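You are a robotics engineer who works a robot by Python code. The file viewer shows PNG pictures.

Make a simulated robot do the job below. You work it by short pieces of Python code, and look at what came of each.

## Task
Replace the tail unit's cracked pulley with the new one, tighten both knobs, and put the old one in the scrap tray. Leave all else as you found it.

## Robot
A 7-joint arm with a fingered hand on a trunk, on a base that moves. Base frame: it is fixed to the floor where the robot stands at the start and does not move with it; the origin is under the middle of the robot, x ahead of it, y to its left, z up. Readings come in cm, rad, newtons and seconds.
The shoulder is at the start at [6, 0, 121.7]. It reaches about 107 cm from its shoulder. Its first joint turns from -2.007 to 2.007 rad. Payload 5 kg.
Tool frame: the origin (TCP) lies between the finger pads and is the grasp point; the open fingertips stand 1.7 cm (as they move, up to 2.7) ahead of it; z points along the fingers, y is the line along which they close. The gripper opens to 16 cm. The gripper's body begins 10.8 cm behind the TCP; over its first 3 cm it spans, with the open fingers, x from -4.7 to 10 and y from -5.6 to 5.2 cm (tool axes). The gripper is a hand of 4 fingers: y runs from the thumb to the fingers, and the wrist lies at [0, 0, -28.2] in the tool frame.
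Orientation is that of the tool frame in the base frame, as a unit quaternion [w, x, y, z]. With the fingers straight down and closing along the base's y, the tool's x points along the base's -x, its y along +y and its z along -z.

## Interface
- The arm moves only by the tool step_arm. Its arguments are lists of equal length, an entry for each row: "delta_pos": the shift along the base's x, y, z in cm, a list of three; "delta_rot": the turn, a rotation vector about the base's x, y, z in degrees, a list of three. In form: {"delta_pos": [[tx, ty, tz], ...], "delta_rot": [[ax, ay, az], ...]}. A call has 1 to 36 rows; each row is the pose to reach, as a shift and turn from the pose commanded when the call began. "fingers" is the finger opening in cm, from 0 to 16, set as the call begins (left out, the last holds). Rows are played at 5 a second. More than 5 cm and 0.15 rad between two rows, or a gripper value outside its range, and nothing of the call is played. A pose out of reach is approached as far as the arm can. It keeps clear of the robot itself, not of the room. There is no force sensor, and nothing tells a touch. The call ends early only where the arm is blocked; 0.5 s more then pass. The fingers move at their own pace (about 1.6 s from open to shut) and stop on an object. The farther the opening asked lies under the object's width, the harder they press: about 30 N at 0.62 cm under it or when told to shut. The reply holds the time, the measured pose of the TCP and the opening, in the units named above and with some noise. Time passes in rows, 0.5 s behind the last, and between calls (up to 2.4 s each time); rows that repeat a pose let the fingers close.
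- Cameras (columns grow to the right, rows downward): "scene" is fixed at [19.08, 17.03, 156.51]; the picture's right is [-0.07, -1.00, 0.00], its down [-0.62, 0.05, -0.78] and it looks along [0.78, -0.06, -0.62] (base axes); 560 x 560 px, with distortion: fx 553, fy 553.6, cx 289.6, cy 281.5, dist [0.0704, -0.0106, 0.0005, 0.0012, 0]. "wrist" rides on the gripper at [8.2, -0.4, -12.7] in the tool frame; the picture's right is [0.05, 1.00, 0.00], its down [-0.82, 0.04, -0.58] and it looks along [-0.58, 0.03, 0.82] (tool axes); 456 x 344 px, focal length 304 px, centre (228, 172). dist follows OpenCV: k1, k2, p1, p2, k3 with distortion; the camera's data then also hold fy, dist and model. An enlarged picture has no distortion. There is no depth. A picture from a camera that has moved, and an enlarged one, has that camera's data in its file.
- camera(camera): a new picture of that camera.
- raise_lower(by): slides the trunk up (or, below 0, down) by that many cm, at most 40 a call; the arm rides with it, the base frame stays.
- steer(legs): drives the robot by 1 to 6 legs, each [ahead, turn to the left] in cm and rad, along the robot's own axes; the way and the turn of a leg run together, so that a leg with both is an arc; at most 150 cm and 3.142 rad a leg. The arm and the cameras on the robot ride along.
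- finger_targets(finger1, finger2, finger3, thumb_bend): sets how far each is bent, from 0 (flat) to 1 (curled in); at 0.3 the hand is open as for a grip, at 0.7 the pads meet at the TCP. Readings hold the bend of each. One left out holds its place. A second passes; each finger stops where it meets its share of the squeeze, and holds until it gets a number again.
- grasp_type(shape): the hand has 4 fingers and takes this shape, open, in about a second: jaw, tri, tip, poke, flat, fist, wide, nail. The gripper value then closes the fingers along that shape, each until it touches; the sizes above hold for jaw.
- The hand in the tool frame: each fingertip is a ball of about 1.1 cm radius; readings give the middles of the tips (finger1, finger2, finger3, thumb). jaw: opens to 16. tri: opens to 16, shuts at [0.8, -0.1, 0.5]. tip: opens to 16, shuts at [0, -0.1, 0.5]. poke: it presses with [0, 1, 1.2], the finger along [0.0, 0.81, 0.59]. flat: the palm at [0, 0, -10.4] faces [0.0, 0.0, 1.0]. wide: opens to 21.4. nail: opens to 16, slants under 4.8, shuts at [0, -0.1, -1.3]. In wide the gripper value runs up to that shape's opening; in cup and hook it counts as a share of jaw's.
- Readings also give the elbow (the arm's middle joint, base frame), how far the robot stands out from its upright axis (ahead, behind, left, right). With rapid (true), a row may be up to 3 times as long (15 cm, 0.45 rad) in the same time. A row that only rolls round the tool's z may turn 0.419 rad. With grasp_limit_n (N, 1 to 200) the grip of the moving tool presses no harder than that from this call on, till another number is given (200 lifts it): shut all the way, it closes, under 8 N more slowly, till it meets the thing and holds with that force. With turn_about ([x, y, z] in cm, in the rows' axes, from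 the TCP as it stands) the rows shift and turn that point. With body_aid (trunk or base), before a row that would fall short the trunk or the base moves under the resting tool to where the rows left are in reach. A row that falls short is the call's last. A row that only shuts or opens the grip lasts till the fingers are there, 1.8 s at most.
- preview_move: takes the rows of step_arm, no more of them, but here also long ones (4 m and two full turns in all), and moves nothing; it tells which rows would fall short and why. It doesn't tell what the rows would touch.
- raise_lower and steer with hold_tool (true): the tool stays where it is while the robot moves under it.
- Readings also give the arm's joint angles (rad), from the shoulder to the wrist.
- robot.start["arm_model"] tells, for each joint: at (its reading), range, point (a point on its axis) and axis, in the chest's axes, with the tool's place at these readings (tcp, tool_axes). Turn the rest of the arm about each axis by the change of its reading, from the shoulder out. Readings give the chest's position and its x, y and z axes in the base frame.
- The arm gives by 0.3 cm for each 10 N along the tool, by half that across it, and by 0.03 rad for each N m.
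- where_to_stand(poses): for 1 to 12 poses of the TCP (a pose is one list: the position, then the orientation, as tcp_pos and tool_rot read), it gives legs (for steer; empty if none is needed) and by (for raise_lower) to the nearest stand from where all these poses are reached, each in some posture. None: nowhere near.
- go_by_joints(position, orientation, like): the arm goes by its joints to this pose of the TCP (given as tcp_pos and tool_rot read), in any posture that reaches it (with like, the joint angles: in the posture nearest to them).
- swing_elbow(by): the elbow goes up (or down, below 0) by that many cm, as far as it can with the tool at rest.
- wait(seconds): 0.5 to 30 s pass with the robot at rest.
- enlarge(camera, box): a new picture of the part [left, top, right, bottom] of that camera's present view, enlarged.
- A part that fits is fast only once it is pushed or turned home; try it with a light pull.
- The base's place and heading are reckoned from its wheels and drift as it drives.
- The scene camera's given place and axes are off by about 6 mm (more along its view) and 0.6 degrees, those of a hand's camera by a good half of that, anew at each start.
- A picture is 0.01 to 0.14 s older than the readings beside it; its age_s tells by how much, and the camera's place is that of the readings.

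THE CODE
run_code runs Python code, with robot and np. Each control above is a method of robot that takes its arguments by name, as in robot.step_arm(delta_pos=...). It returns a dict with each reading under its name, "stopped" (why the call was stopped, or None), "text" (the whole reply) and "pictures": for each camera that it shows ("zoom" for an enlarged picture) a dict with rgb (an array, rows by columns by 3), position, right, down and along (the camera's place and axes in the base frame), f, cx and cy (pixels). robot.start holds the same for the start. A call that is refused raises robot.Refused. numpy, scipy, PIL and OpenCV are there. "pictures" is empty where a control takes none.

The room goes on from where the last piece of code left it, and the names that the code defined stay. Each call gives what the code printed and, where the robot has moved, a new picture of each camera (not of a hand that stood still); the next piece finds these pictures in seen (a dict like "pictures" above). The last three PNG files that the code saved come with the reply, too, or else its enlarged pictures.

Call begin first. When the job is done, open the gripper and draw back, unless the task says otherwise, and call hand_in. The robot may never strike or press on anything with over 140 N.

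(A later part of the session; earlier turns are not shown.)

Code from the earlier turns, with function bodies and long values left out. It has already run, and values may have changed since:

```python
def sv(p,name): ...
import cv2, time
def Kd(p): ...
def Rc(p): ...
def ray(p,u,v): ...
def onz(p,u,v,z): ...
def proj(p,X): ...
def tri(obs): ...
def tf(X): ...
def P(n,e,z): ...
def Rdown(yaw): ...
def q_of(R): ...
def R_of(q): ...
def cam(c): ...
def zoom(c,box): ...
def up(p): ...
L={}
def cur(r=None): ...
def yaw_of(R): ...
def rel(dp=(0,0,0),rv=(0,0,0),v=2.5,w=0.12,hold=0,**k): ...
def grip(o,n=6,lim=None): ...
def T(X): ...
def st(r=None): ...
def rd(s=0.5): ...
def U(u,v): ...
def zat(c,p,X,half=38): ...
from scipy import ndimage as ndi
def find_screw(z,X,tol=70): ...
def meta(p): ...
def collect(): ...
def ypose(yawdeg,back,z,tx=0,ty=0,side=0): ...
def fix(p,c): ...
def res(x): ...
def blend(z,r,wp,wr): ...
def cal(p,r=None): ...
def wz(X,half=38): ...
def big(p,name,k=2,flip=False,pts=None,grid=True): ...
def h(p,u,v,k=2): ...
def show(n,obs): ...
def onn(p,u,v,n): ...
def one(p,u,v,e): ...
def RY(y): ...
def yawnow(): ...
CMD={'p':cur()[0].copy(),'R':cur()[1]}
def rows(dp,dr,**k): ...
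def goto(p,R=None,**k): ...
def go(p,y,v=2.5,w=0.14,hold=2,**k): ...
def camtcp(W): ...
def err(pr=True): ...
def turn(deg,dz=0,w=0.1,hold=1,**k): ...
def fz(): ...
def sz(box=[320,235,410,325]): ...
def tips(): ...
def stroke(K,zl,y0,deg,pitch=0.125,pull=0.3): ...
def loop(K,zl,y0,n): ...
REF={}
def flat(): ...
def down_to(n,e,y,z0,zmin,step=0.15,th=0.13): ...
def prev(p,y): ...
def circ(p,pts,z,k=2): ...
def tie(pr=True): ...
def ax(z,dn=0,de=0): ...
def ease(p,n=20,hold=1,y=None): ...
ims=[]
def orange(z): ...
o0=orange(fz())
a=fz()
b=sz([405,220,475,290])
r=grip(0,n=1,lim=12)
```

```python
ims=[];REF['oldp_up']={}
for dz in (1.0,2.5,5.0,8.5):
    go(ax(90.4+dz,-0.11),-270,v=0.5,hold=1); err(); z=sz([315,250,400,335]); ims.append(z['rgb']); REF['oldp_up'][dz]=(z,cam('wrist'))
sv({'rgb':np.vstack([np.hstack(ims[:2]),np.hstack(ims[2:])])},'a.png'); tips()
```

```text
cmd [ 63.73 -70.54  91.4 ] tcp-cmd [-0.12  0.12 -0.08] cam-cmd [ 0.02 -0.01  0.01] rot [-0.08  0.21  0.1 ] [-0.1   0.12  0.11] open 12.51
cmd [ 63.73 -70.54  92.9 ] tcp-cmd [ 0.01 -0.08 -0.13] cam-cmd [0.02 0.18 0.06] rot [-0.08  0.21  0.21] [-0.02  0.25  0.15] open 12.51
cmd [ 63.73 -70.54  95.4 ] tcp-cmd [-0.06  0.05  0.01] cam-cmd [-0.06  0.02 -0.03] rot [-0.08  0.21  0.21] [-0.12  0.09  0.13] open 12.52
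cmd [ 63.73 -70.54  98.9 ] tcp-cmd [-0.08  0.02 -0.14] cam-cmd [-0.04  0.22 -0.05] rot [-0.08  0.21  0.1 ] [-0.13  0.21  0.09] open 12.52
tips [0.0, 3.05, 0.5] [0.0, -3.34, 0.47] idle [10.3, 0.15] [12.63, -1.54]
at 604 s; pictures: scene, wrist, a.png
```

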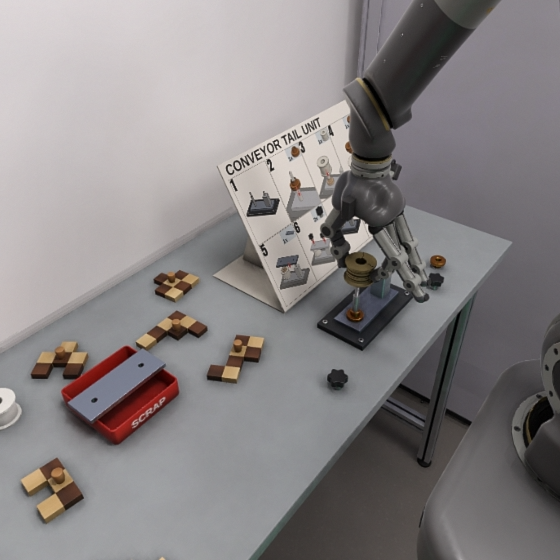

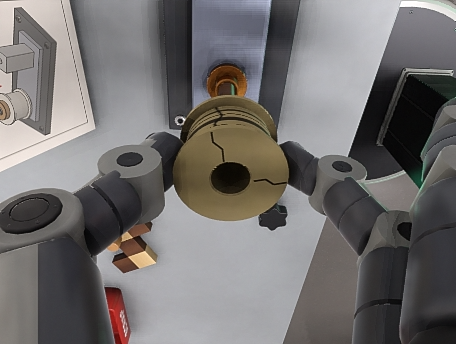

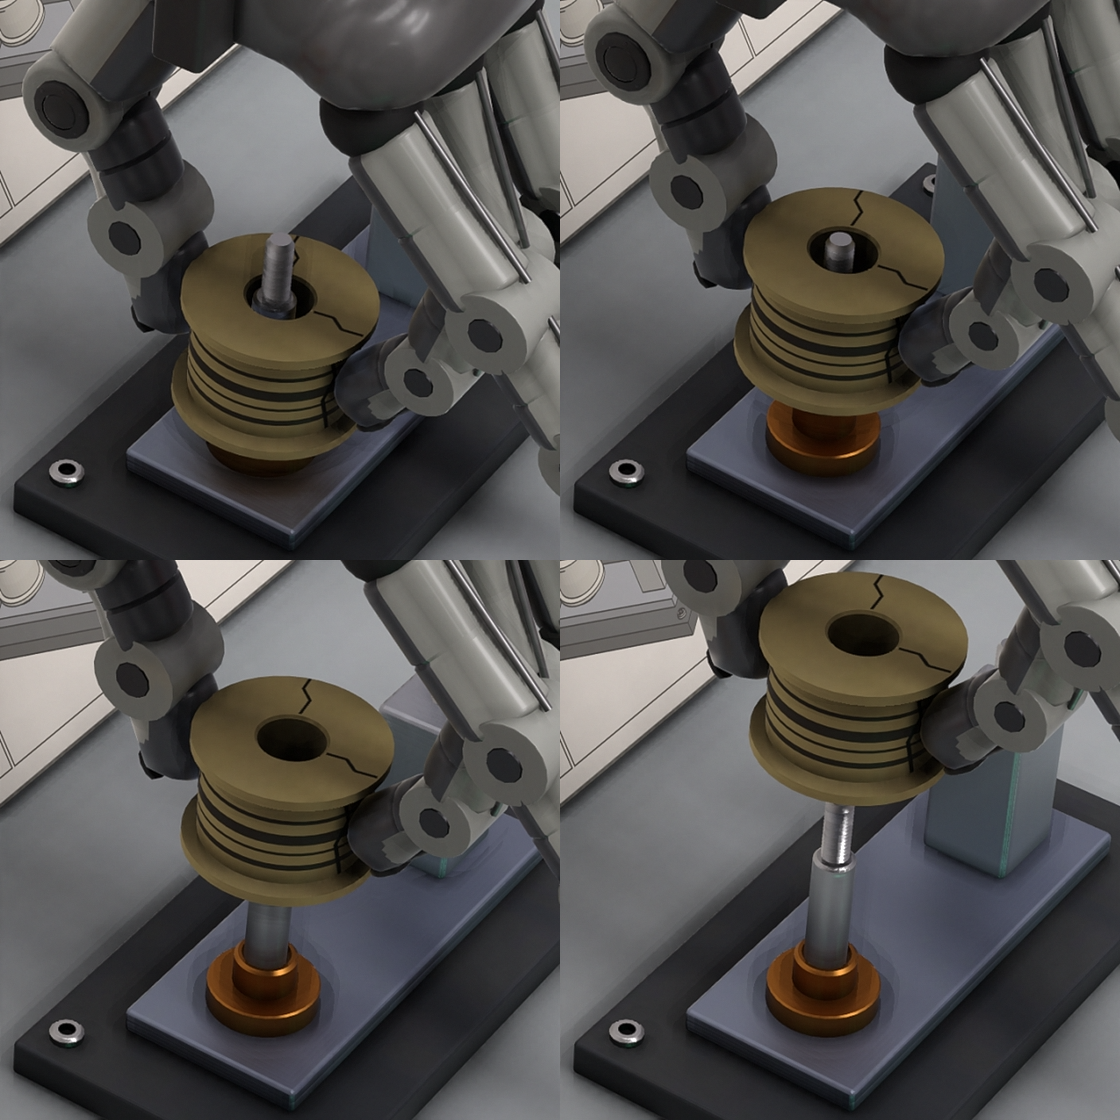

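```python
go(ax(101,-0.11),-270,hold=0)
go(P(62,-58,101),-135,hold=0); go(P(63,-43,99),0)
go(P(63,-43,88.3),0,v=1.5); err(); st()
zt=down_to(63,-43,0,87.65,87.0); print(zt)
sv(sz([215,360,315,460]),'a.png')
```

```text
cmd [ 63.  -43.   88.3] tcp-cmd [-0.02 -0.01 -0.05] cam-cmd [-0.05  0.11 -0.03] rot [ 0.1  -0.05 -0.31] [ 0.08  0.13 -0.32] open 12.57
t 614.0 nez [ 62.98 -43.01  88.25] yaw-TH -0.3 zax [ 0.001  0.002 -1.   ] open 12.57 q [0.721, 0.757, 0.817, 2.271, -1.278, 0.691, -0.763] elb [ 46.9 -60.6 147.8]
cmd [ 63.   -43.    87.65] tcp-cmd [-0.11 -0.05 -0.14] cam-cmd [-0.16  0.02 -0.08] rot [-0.06  0.15  0.1 ] [0.04 0.16 0.01] open 12.57
cmd [ 63.  -43.   87.5] tcp-cmd [-0.17 -0.01  0.11] cam-cmd [-0.11  0.08 -0.  ] rot [0.05 0.1  0.1 ] [0.08 0.02 0.03] open 12.57
cmd [ 63.   -43.    87.35] tcp-cmd [-0.17 -0.03  0.22] cam-cmd [-0.12  0.08  0.1 ] rot [0.26 0.01 0.1 ] [ 0.16 -0.    0.04] open 12.58
87.51005911727863
at 616 s; pictures: scene, wrist, a.png
```

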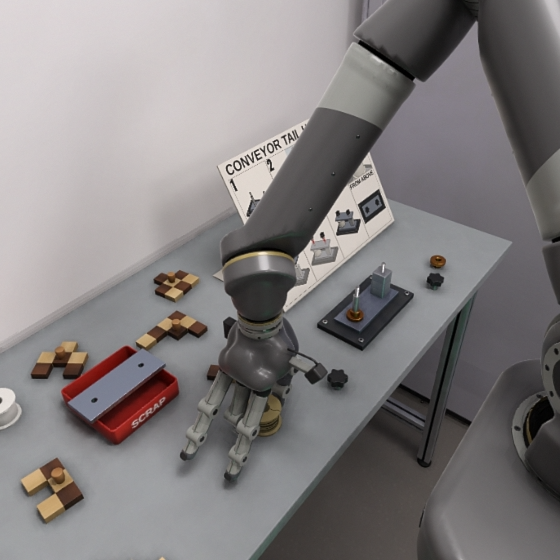

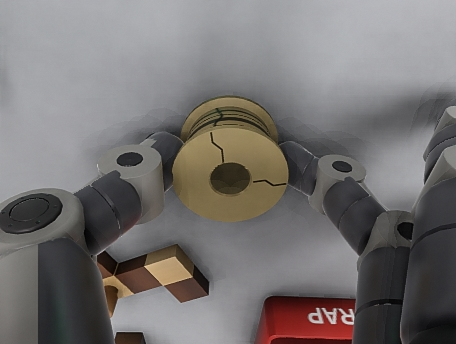

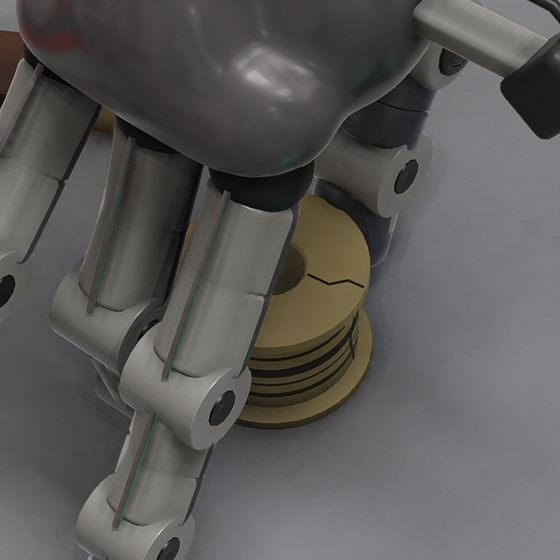

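```python
go(P(63,-43,87.45),0,v=0.3,hold=1); grip(7,n=5,lim=30); tips()
go(P(63,-43,92),0,v=1.5,hold=0); go(P(63,-43,100),0,hold=0)
go(P(85,-19,101),0); rd(); err(); st()
N1=cal(cam('wrist')); big(N1,'a.png')
NZ1=wz(P(95.8,-19.3,87.5),50); big(NZ1,'b.png')
```

```text
tips [0.02, 4.45, 0.51] [0.0, -4.67, 0.39] idle [12.41, -1.37] [12.48, -1.52]
cmd [ 85. -19. 101.] tcp-cmd [-0.13 -0.04  0.07] cam-cmd [-0.09 -0.08 -0.08] rot [-0.1   0.05  0.05] [0.02 0.12 0.15] open 6.95
t 625.3 nez [ 84.87 -19.04 101.07] yaw-TH 0.1 zax [-0.001 -0.002 -1.   ] open 6.95 q [0.113, 0.984, 0.864, 1.29, -1.15, 1.415, -1.166] elb [ 56.8 -44.5 140.9]
at 625 s; pictures: scene, wrist, a.png, b.png
```

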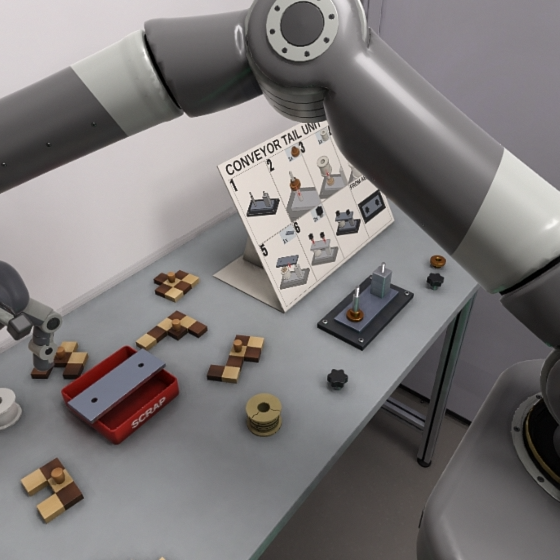

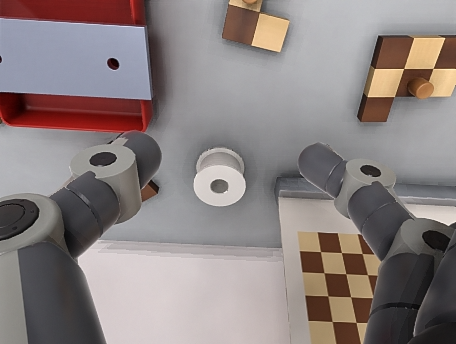

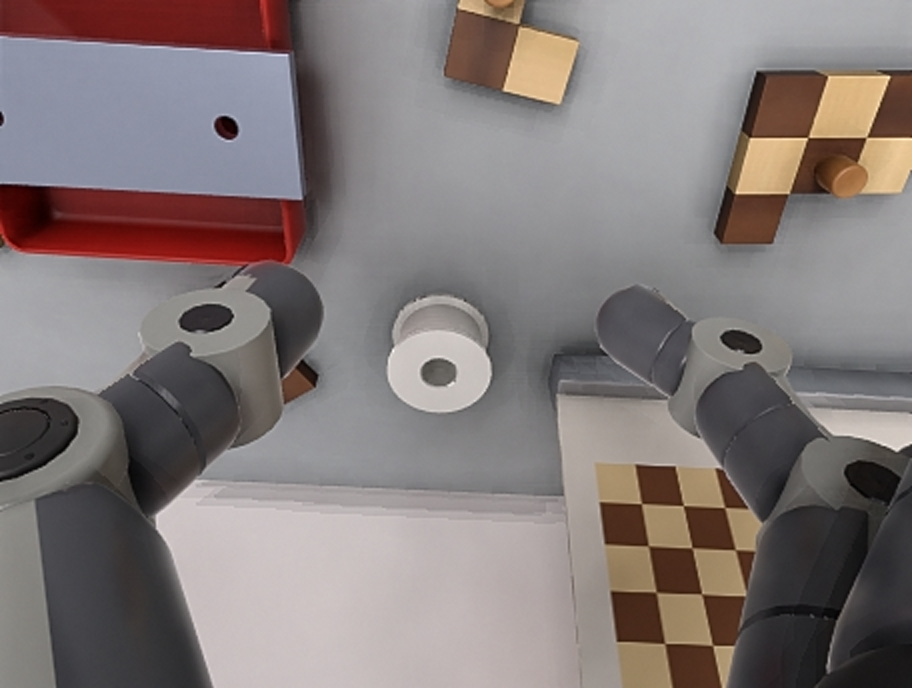

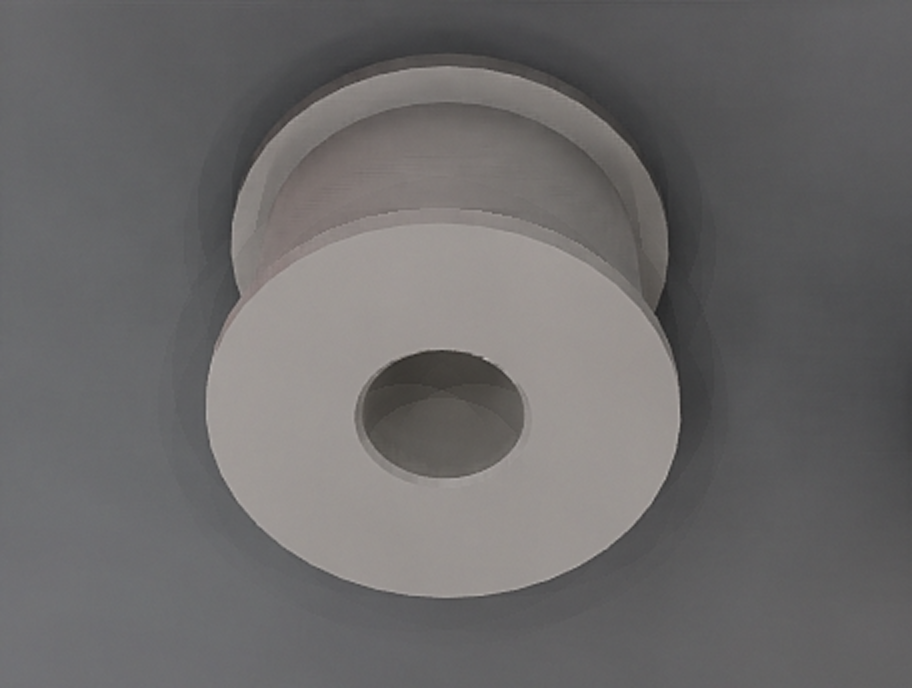

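```python
c,r_=circ(NZ1,[(206,408),(680,412),(445,223),(445,597)],88.55); print('top',c,2*r_)
c2,r2=circ(NZ1,[(356,413),(531,415),(444,349),(444,485)],88.55); print('bore',c2,2*r2)
c3,r3=circ(NZ1,[(232,235),(668,235),(448,66)],85.3); print('low',c3,2*r3)
for nm,uv,z in [('standbase',(552,357),85),('standtop',(558,380),86.5),('back',(400,486),85),('back2',(400,510),85),('pz',(318,378),86.2),('U',(560,103),86.2),('P',(718,243),86.2),('plate',(303,198),89.4)]: print(nm,T(onz(*h(N1,*uv),z)).round(1))
for uv in [(558,395),(568,540),(580,687)]: print(T(one(*h(N1,*uv),-12.5)).round(1))
prev(P(c[0],c[1],87.45),80)
```

```text
top [ 96.07302224 -19.36700129] 5.400240347751835
bore [ 96.05809721 -19.36292459] 1.981995055631709
low [ 96.02953619 -19.37026892] 5.392118377899325
standbase [ 97.1 -12.9  85. ]
standtop [ 97.6 -12.6  86.5]
back [108.8 -21.5  85. ]
back2 [111.3 -21.5  85. ]
pz [ 98.7 -26.3  86.2]
U [ 82.8 -15.   86.2]
P [88.8 -6.1 86.2]
plate [ 86.6 -25.5  89.4]
[ 98.6 -12.5  86.7]
[101.6 -12.5  94.3]
[103.7 -12.5 100.4]
every row is in reach
fingertips at the last pose, as now bent (base frame): [[70.5, 48.6, 89.0], [74.9, 55.9, 86.8], [66.8, 53.3, 89.0], [82.1, 61.6, 87.0]]
at 625 s; pictures: scene, wrist
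```

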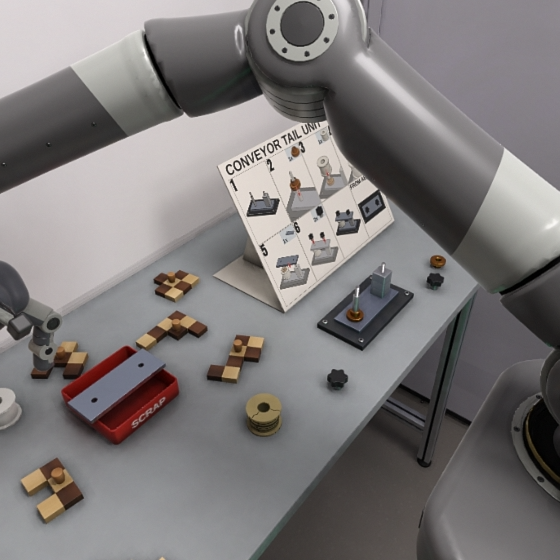

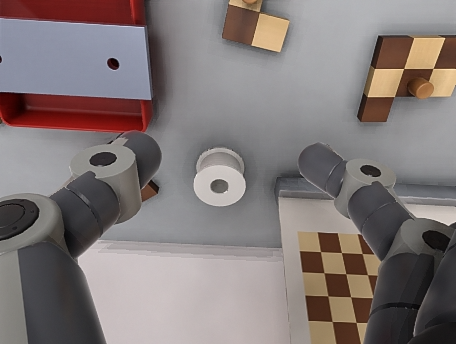

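```python
NP=np.array([96.07,-19.37])
def off(y,d=0.11): return d*np.array([-np.sin(np.radians(y)),np.cos(np.radians(y))])
go(P(85,-21,101),70); st()
t=NP+off(70)
go(P(t[0],t[1],99),70,v=1.5); st()
go(P(t[0],t[1],92),70,v=1); rd(); err(); st()
NZ2=wz(P(*NP,88),70); 
th=np.linspace(0,2*np.pi,24,endpoint=False)
def ring(c,r,z): return [P(c[0]+r*np.cos(a),c[1]+r*np.sin(a),z) for a in th]
big(NZ2,'b.png',pts=ring(NP,2.7,88.55)+ring(NP,0.99,88.55))
```

```text
t 627.5 nez [ 84.86 -20.86 100.98] yaw-TH 70.2 zax [-0.002  0.002 -1.   ] open 6.95 q [0.202, 1.019, 0.974, 1.326, -1.262, 1.452, -2.375] elb [ 57.7 -47.3 139.9]
t 629.7 nez [ 95.83 -19.49  98.87] yaw-TH 70.1 zax [-0.003  0.004 -1.   ] open 6.95 q [-0.099, 1.29, 0.805, 0.583, -1.299, 1.724, -2.789] elb [ 60.5 -37.1 129.9]
cmd [ 95.97 -19.33  92.  ] tcp-cmd [-0.19  0.04 -0.04] cam-cmd [-0.14  0.17 -0.03] rot [0.22 0.04 0.1 ] [ 0.19  0.08 -0.  ] open 6.95
t 632.0 nez [ 95.78 -19.29  91.96] yaw-TH 70.1 zax [-0.001  0.004 -1.   ] open 6.95 q [-0.094, 1.372, 0.796, 0.606, -1.274, 1.597, -2.721] elb [ 61.2 -37.2 126.4]
at 632 s; pictures: scene, wrist, b.png
```

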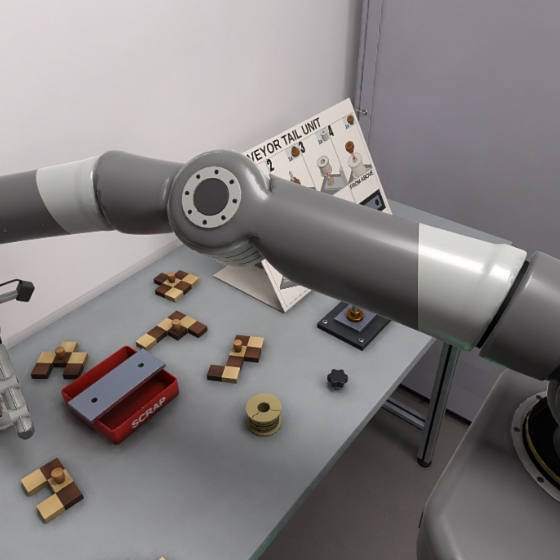

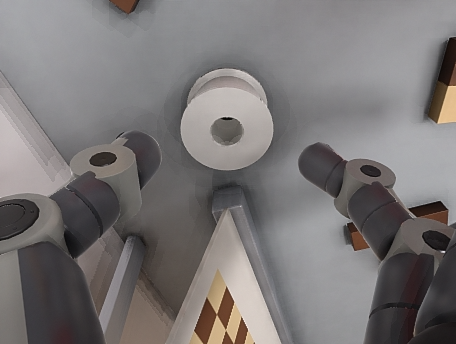

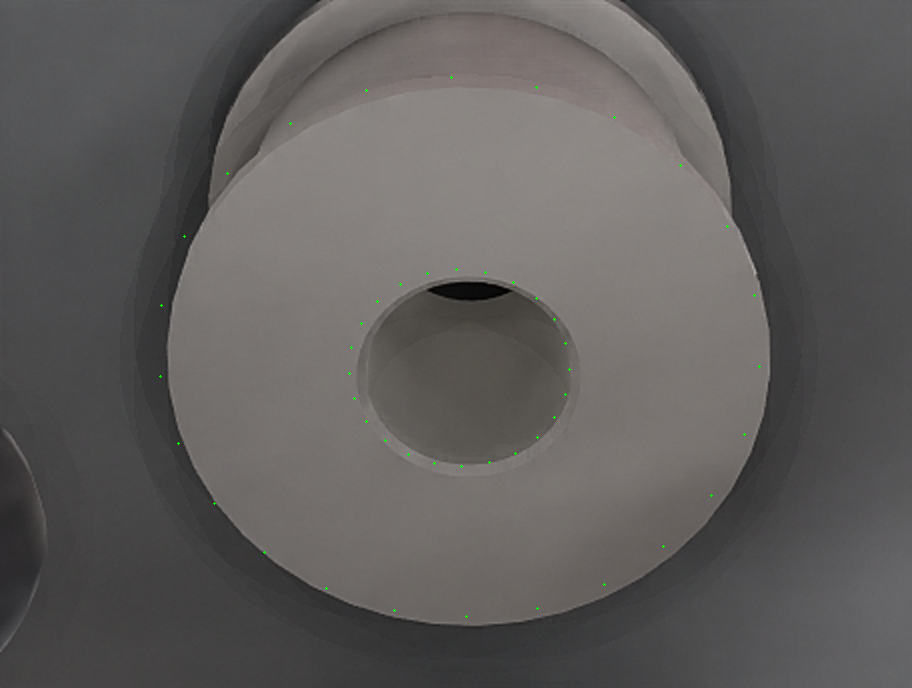

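```python
t2=t+np.array([0.12,0.03])
go(P(t2[0],t2[1],87.5),70,v=0.8); rd(); err(); st()
box=[138,90,318,226]
def wb(): return zoom('wrist',box)
i0=wb()
r=grip(0,n=1,lim=12); rd(); err(); tips(); i1=wb()
flat(); tips()
go(P(t2[0],t2[1],89),70,v=0.5); i2=wb(); err()
oldw=REF['oldp'][1]['rgb']
sv({'rgb':np.hstack([i0['rgb'],i1['rgb'],i2['rgb']])},'a.png')
sv({'rgb':np.hstack([cv2.resize(np.asarray(w)[80:230,150:310],None,fx=4,fy=4,interpolation=cv2.INTER_CUBIC) for w in (oldw,cam('wrist')['rgb'])])},'b.png')
```

```text
cmd [ 96.09 -19.3   87.5 ] tcp-cmd [-0.09  0.01 -0.05] cam-cmd [-0.14  0.06 -0.06] rot [0.22 0.04 0.1 ] [ 0.09  0.04 -0.03] open 6.95
t 634.2 nez [ 96.   -19.29  87.45] yaw-TH 70.1 zax [-0.001  0.004 -1.   ] open 6.95 q [-0.112, 1.447, 0.782, 0.56, -1.262, 1.545, -2.714] elb [ 61.5 -36.5 123.6]
cmd [ 96.09 -19.3   87.5 ] tcp-cmd [-0.09  0.02 -0.07] cam-cmd [-0.13  0.07 -0.09] rot [0.22 0.04 0.1 ] [ 0.08  0.05 -0.03] open 4.08
tips [-0.03, 3.01, 0.55] [0.04, -3.29, 0.38] idle [10.26, 0.06] [10.11, 0.22]
tips [-0.03, 3.01, 0.55] [0.04, -3.29, 0.38] idle [12.61, -1.56] [12.54, -1.61]
cmd [ 96.09 -19.3   89.  ] tcp-cmd [-0.08  0.06  0.03] cam-cmd [-0.02  0.13  0.04] rot [0.23 0.04 0.04] [0.15 0.07 0.04] open 14.82
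at 640 s; pictures: scene, wrist, a.png, b.png
```

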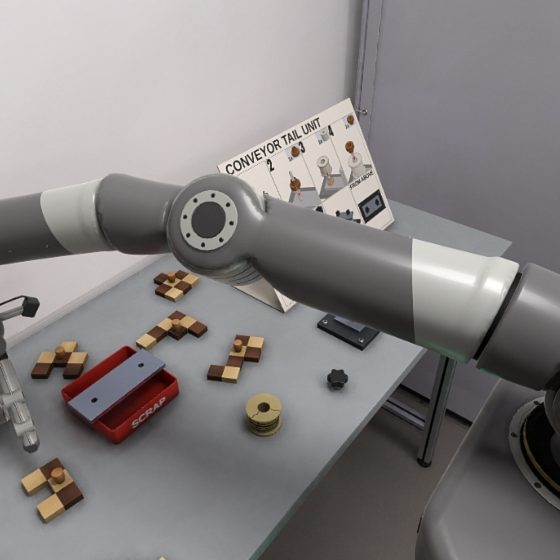

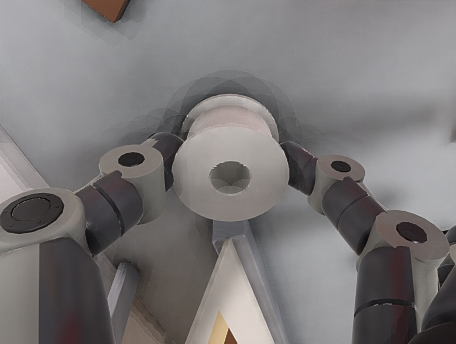

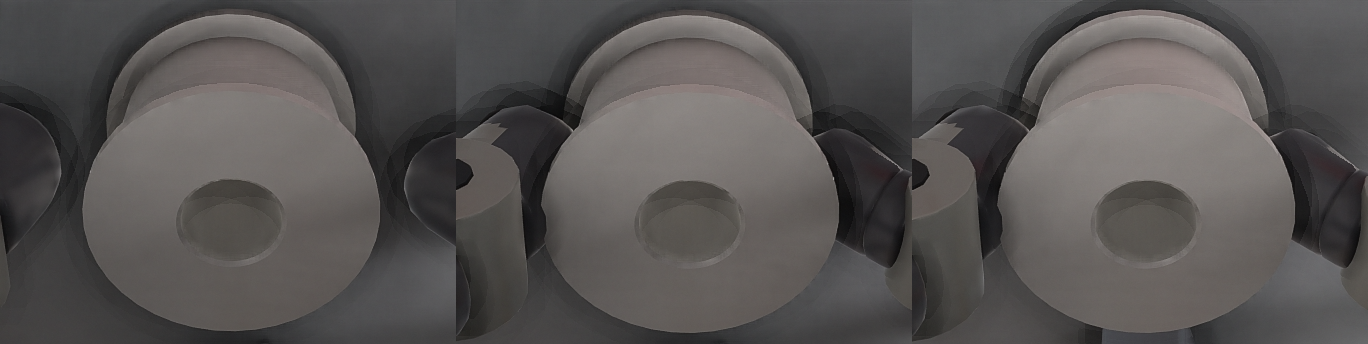

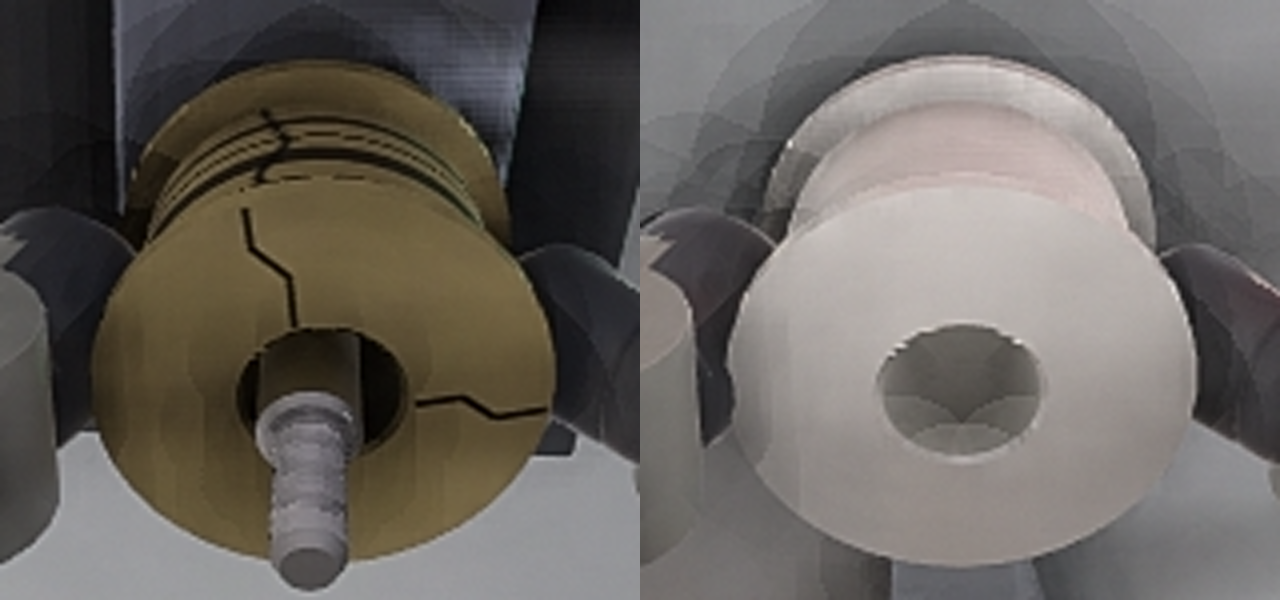

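```python
go(P(t2[0],t2[1],98),70,v=1.5,hold=0); go(P(84,-23,101),70,hold=0)
go(P(70,-40,102),-40,hold=0); go(P(62,-58,102),-170,hold=0); go(ax(101,-0.11),-270)
go(ax(98.9,-0.11),-270,v=1); rd(); err(); st()
z=sz([315,250,400,335]); sv({'rgb':np.hstack([REF['oldp_up'][8.5][0]['rgb'],z['rgb']])},'a.png')
sv({'rgb':np.hstack([cv2.resize(np.asarray(w)[50:230,150:310],None,fx=4,fy=4,interpolation=cv2.INTER_CUBIC) for w in (REF['oldp_up'][8.5][1]['rgb'],cam('wrist')['rgb'])])},'b.png')
```

```text
cmd [ 63.73 -70.54  98.9 ] tcp-cmd [-0.07 -0.04 -0.03] cam-cmd [ 0.05 -0.03  0.01] rot [ 0.13  0.3  -0.26] [ 0.13  0.12 -0.27] open 14.81
t 655.2 nez [ 63.66 -70.58  98.87] yaw-TH 89.7 zax [-0.005  0.002 -1.   ] open 14.81 q [0.593, 0.426, -0.003, 2.005, -0.215, 0.831, 2.351] elb [ 39.9 -55.  154.4]
at 655 s; pictures: scene, wrist, a.png, b.png
```

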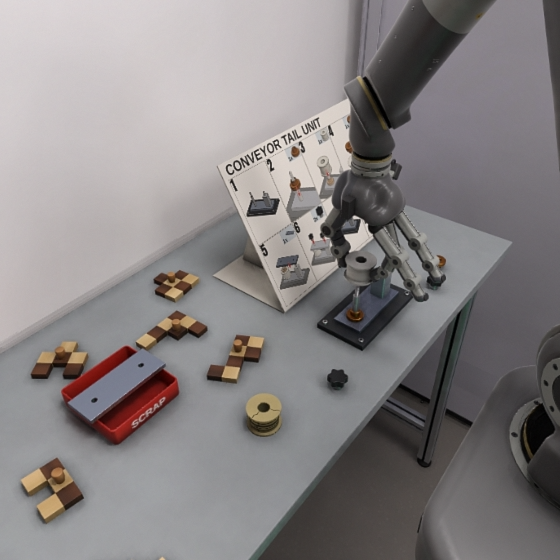

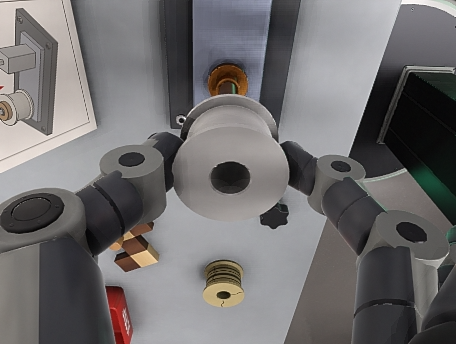

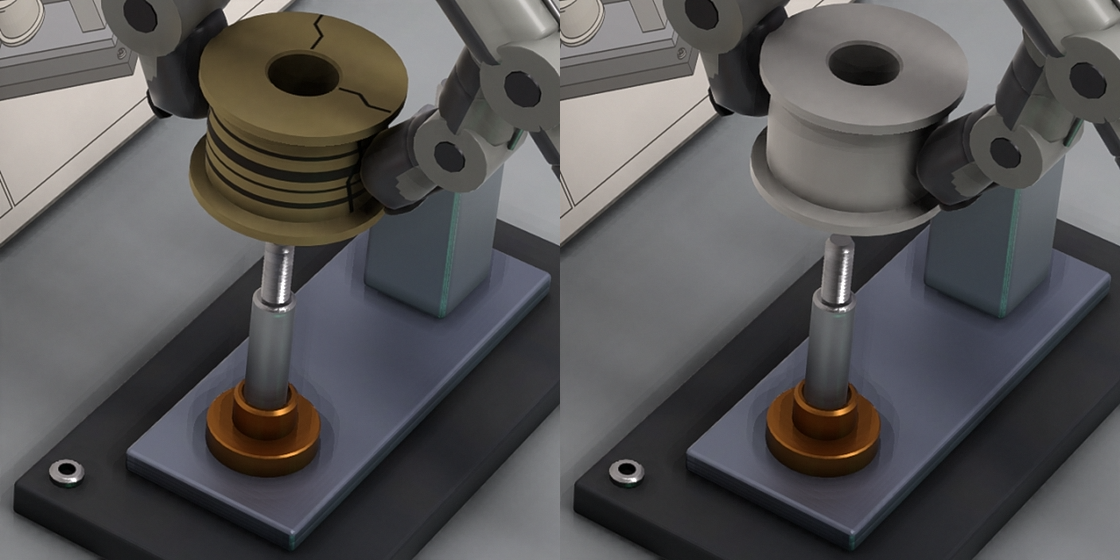

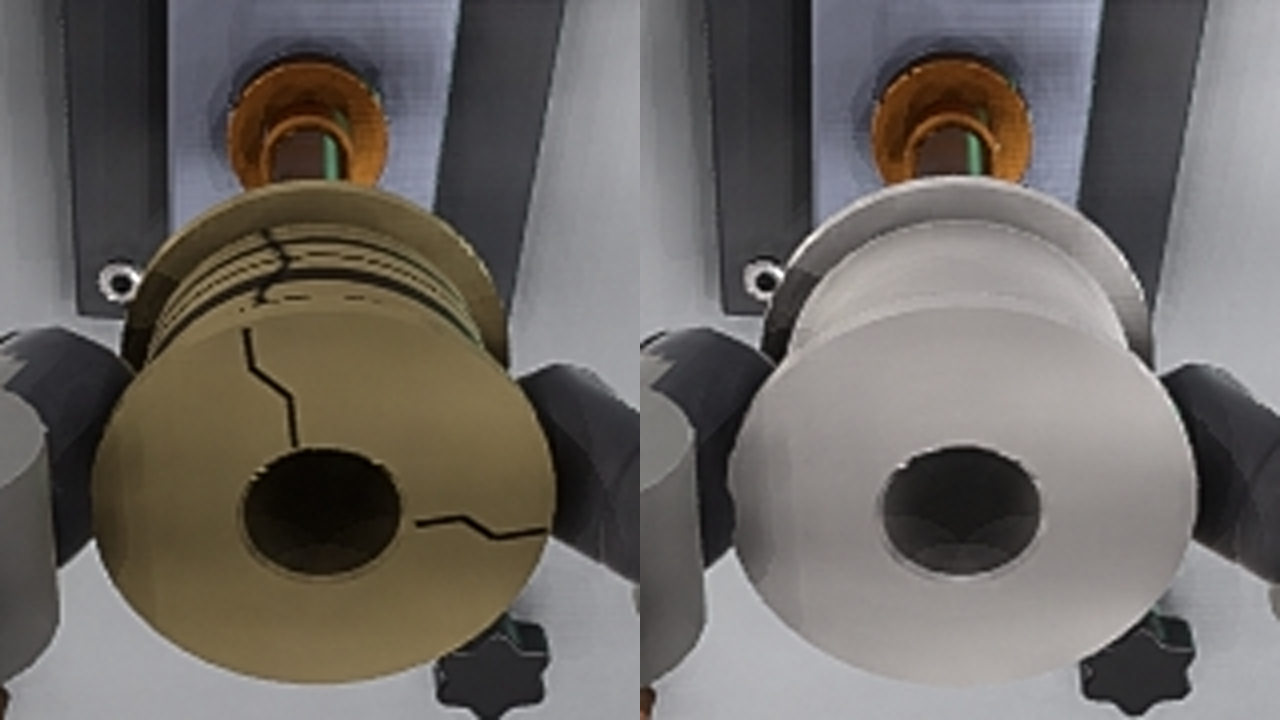

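```python
de=0.1
go(ax(95.4,-0.11,de),-270,v=0.6,hold=2); err(); z5=sz([315,250,400,335])
go(ax(92.9,-0.11,de),-270,v=0.5,hold=2); err(); z2=sz([315,250,400,335]); w2=cam('wrist')
sv({'rgb':np.vstack([np.hstack([REF['oldp_up'][5.0][0]['rgb'],z5['rgb']]),np.hstack([REF['oldp_up'][2.5][0]['rgb'],z2['rgb']])])},'a.png')
go(ax(91.7,-0.11,de),-270,v=0.4,hold=2); err()
big(wb(),'b.png')
```

```text
cmd [ 63.73 -70.44  95.4 ] tcp-cmd [-0.1  -0.01 -0.01] cam-cmd [-0.17  0.08  0.04] rot [ 0.24  0.34 -0.26] [ 0.11  0.1  -0.14] open 14.81
cmd [ 63.73 -70.44  92.9 ] tcp-cmd [-0.07  0.01 -0.02] cam-cmd [-0.04  0.01  0.  ] rot [ 0.24  0.34 -0.26] [ 0.16  0.22 -0.23] open 14.81
cmd [ 63.73 -70.44  91.7 ] tcp-cmd [-0.1   0.09 -0.09] cam-cmd [-0.05  0.18 -0.11] rot [ 0.24  0.34 -0.26] [ 0.14  0.08 -0.23] open 14.81
at 660 s; pictures: scene, wrist, a.png, b.png
```

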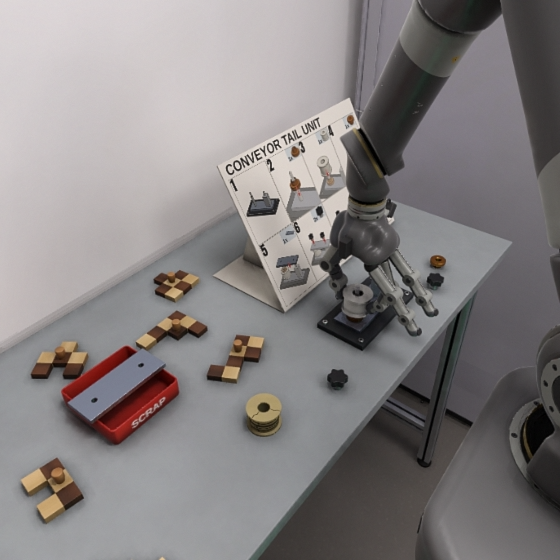

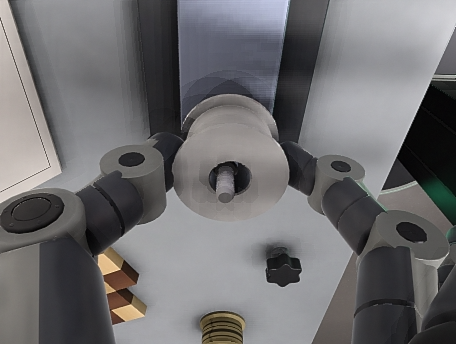

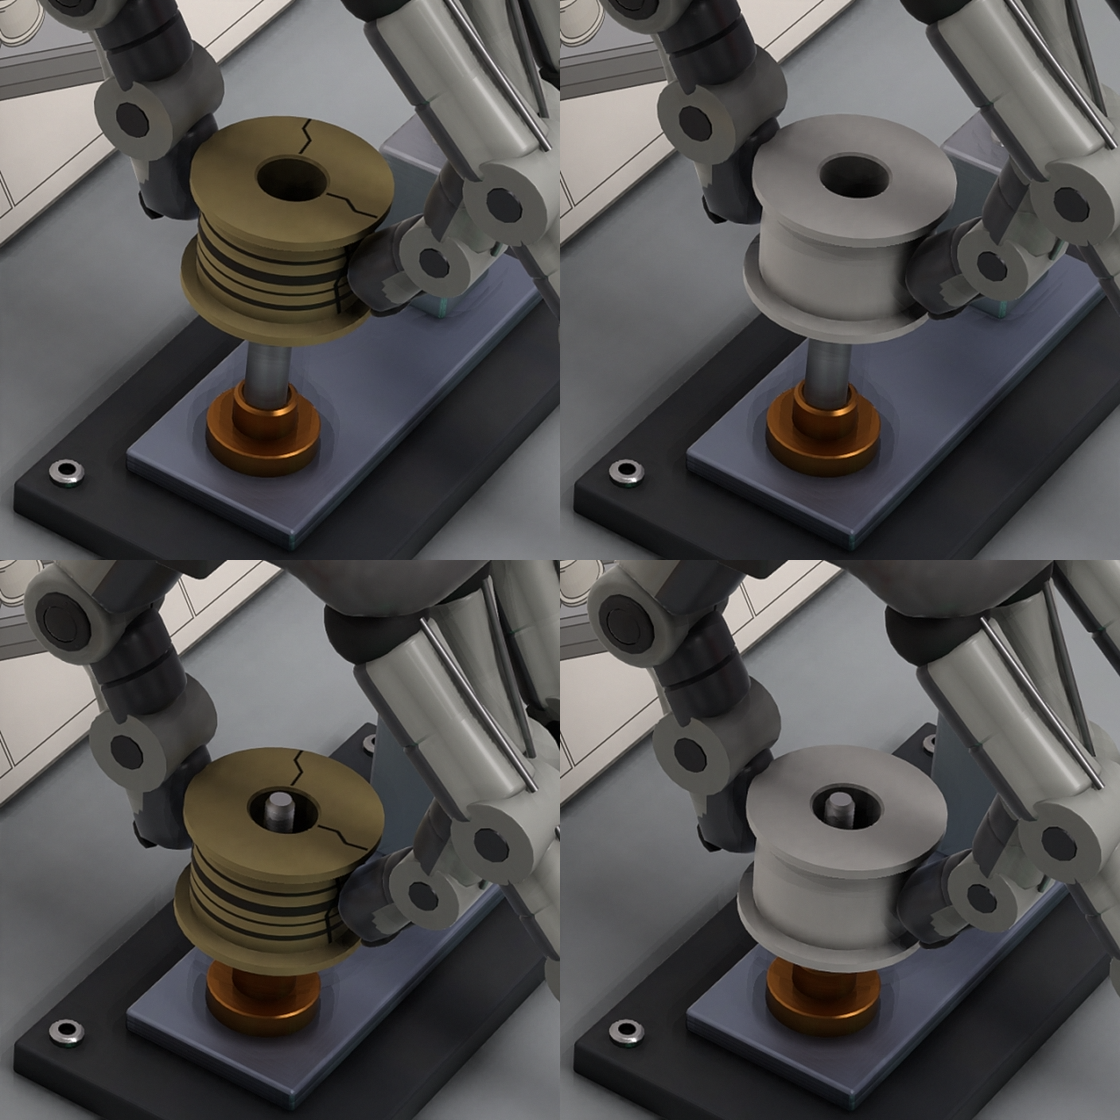

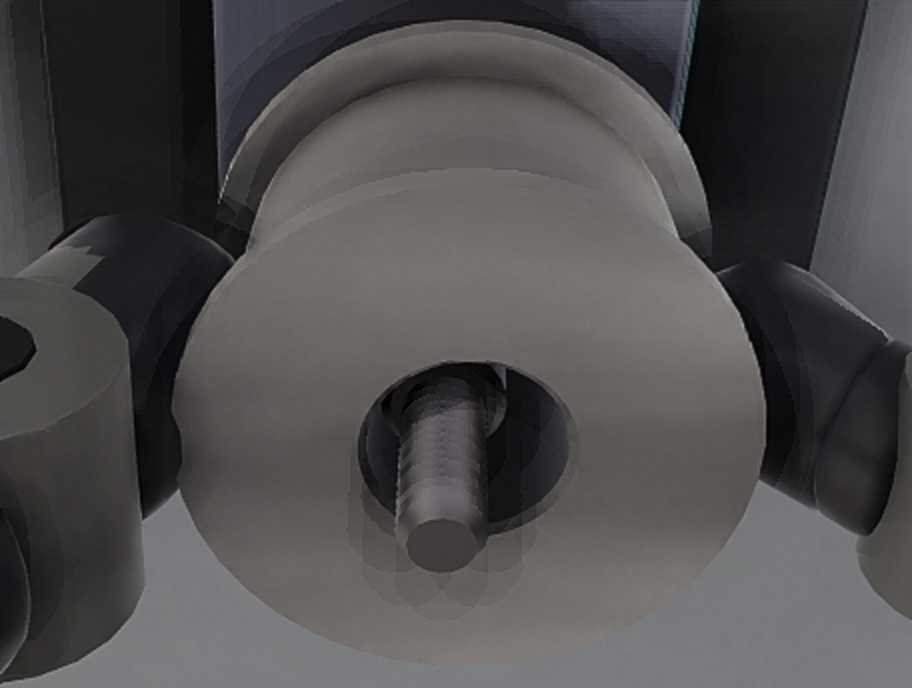

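```python
z=cal(wb())
ztop=91.7+1.08
c,r_=circ(z,[(176,410),(767,420),(470,179),(470,665)],ztop); print('top',c,2*r_)
cb,r_=circ(z,[(358,447),(580,450),(470,361),(470,537)],ztop); print('bore',cb,2*r_)
cs,r_=circ(z,[(406,546),(477,546),(441,519),(441,572)],94.35); print('stud',cs,2*r_)
print(cs-cb)
```

```text
top [ 63.64850755 -70.31429121] 5.425795752799255
bore [ 63.66505645 -70.28145769] 2.0212526704311835
stud [ 63.91548289 -70.48729701] 0.578275567286806
[ 0.25042644 -0.20583933]
at 660 s; pictures: 967_zoom.png
```

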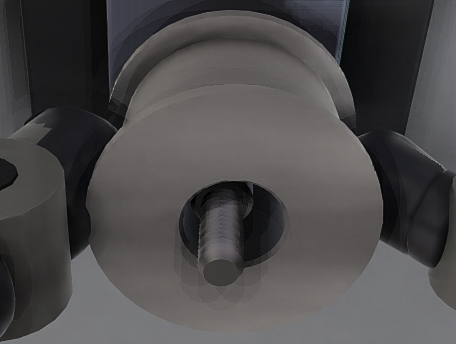

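```python
dn,de=0.11,0.0
go(ax(91.7,dn,de),-270,v=0.3,hold=2); err(); i0=wb()
for zz in (91.4,91.2,91.0,90.8,90.6,90.45,90.3):
    go(ax(zz,dn,de),-270,v=0.3,hold=1); e=err()
    if (e[2]+e[5])/2>0.15: break
sv({'rgb':np.hstack([i0['rgb'],wb()['rgb']])},'b.png'); sv(sz([325,265,395,335]),'a.png')
```

```text
cmd [ 63.95 -70.54  91.7 ] tcp-cmd [-0.07  0.1  -0.16] cam-cmd [-0.09  0.11  0.01] rot [ 0.13  0.3  -0.26] [ 0.14  0.26 -0.18] open 14.81
cmd [ 63.95 -70.54  91.4 ] tcp-cmd [-0.11  0.03  0.12] cam-cmd [-0.06 -0.09  0.1 ] rot [ 0.24  0.34 -0.26] [ 0.18  0.09 -0.2 ] open 14.81
cmd [ 63.95 -70.54  91.2 ] tcp-cmd [-0.13  0.07 -0.05] cam-cmd [-0.06  0.08 -0.04] rot [ 0.13  0.3  -0.26] [ 0.21  0.22 -0.24] open 14.81
cmd [ 63.95 -70.54  91.  ] tcp-cmd [-0.09 -0.04 -0.06] cam-cmd [-0.09  0.04 -0.15] rot [ 0.24  0.34 -0.26] [ 0.17  0.17 -0.16] open 14.81
cmd [ 63.95 -70.54  90.8 ] tcp-cmd [-0.1  -0.07  0.01] cam-cmd [ 0.06  0.07 -0.03] rot [ 0.13  0.3  -0.26] [ 0.07  0.14 -0.17] open 14.76
cmd [ 63.95 -70.54  90.6 ] tcp-cmd [-0.12 -0.07 -0.07] cam-cmd [-0.1   0.09  0.1 ] rot [ 0.24  0.34 -0.26] [ 0.26  0.12 -0.13] open 14.76
cmd [ 63.95 -70.54  90.45] tcp-cmd [-0.1   0.07 -0.05] cam-cmd [0.03 0.15 0.2 ] rot [ 0.24  0.34 -0.26] [ 0.23  0.22 -0.31] open 14.76
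cmd [ 63.95 -70.54  90.3 ] tcp-cmd [-0.12  0.01 -0.08] cam-cmd [-0.    0.06 -0.  ] rot [ 0.13  0.3  -0.26] [ 0.19  0.22 -0.18] open 14.75
at 665 s; pictures: scene, wrist, b.png, a.png
```

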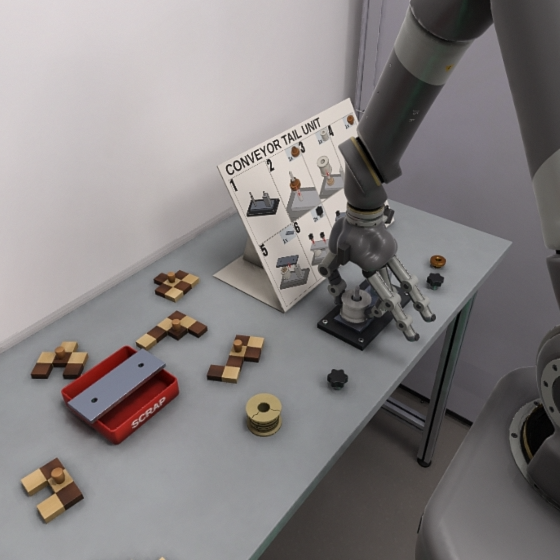

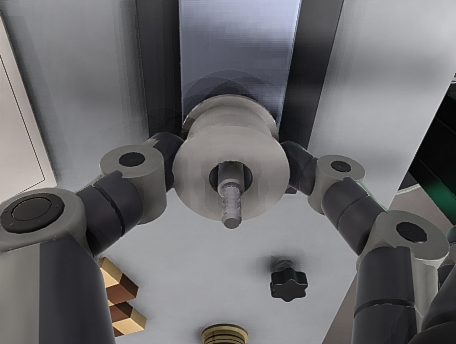

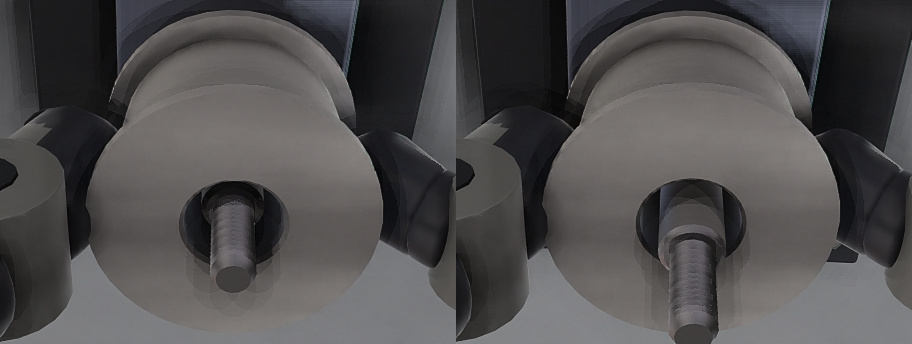

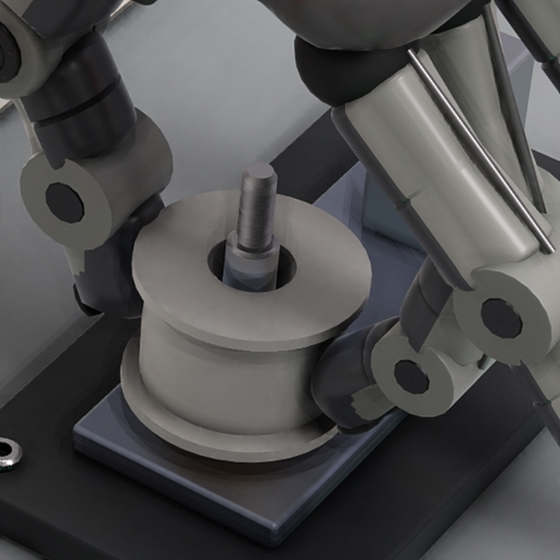

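```python
zt=down_to(63.95,-70.54,-270,90.2,89.9,step=0.1,th=0.12); print(zt)
if zt: go(ax(zt-0.05,dn,de),-270,v=0.3,hold=1)
grip(7,n=5,lim=30); go(ax(95,dn,de),-270,v=1.5,hold=0); go(ax(101,dn,de),-270)
a=sz([325,265,395,335])
go(P(60,-88,102),-90); 
sv({'rgb':np.hstack([a['rgb'],sz([325,260,395,330])['rgb']])},'a.png')
grip(5,n=4); go(P(60,-95.5,93),-90); rd(); err()
BZ=wz(P(60,-97,86.5),50); big(BZ,'b.png',pts=ring((60,-97),1.56,86.8))
```

```text
cmd [ 63.95 -70.54  90.2 ] tcp-cmd [-0.12  0.01 -0.02] cam-cmd [-0.    0.06  0.06] rot [ 0.24  0.34 -0.26] [ 0.21  0.21 -0.19] open 14.75
cmd [ 63.95 -70.54  90.1 ] tcp-cmd [-0.1  -0.02  0.06] cam-cmd [-0.08  0.16  0.08] rot [ 0.13  0.3  -0.26] [ 0.16  0.22 -0.18] open 14.75
cmd [ 63.95 -70.54  90.  ] tcp-cmd [-0.09 -0.01  0.14] cam-cmd [-0.07  0.16  0.16] rot [ 0.13  0.3  -0.26] [ 0.15  0.24 -0.18] open 14.75
90.15079810477786
cmd [ 60.  -95.5  93. ] tcp-cmd [-0.2   0.1  -0.02] cam-cmd [-0.12  0.09  0.02] rot [ 0.19 -0.17 -0.15] [ 0.2  -0.32 -0.24] open 4.97
at 681 s; pictures: scene, wrist, a.png, b.png
```

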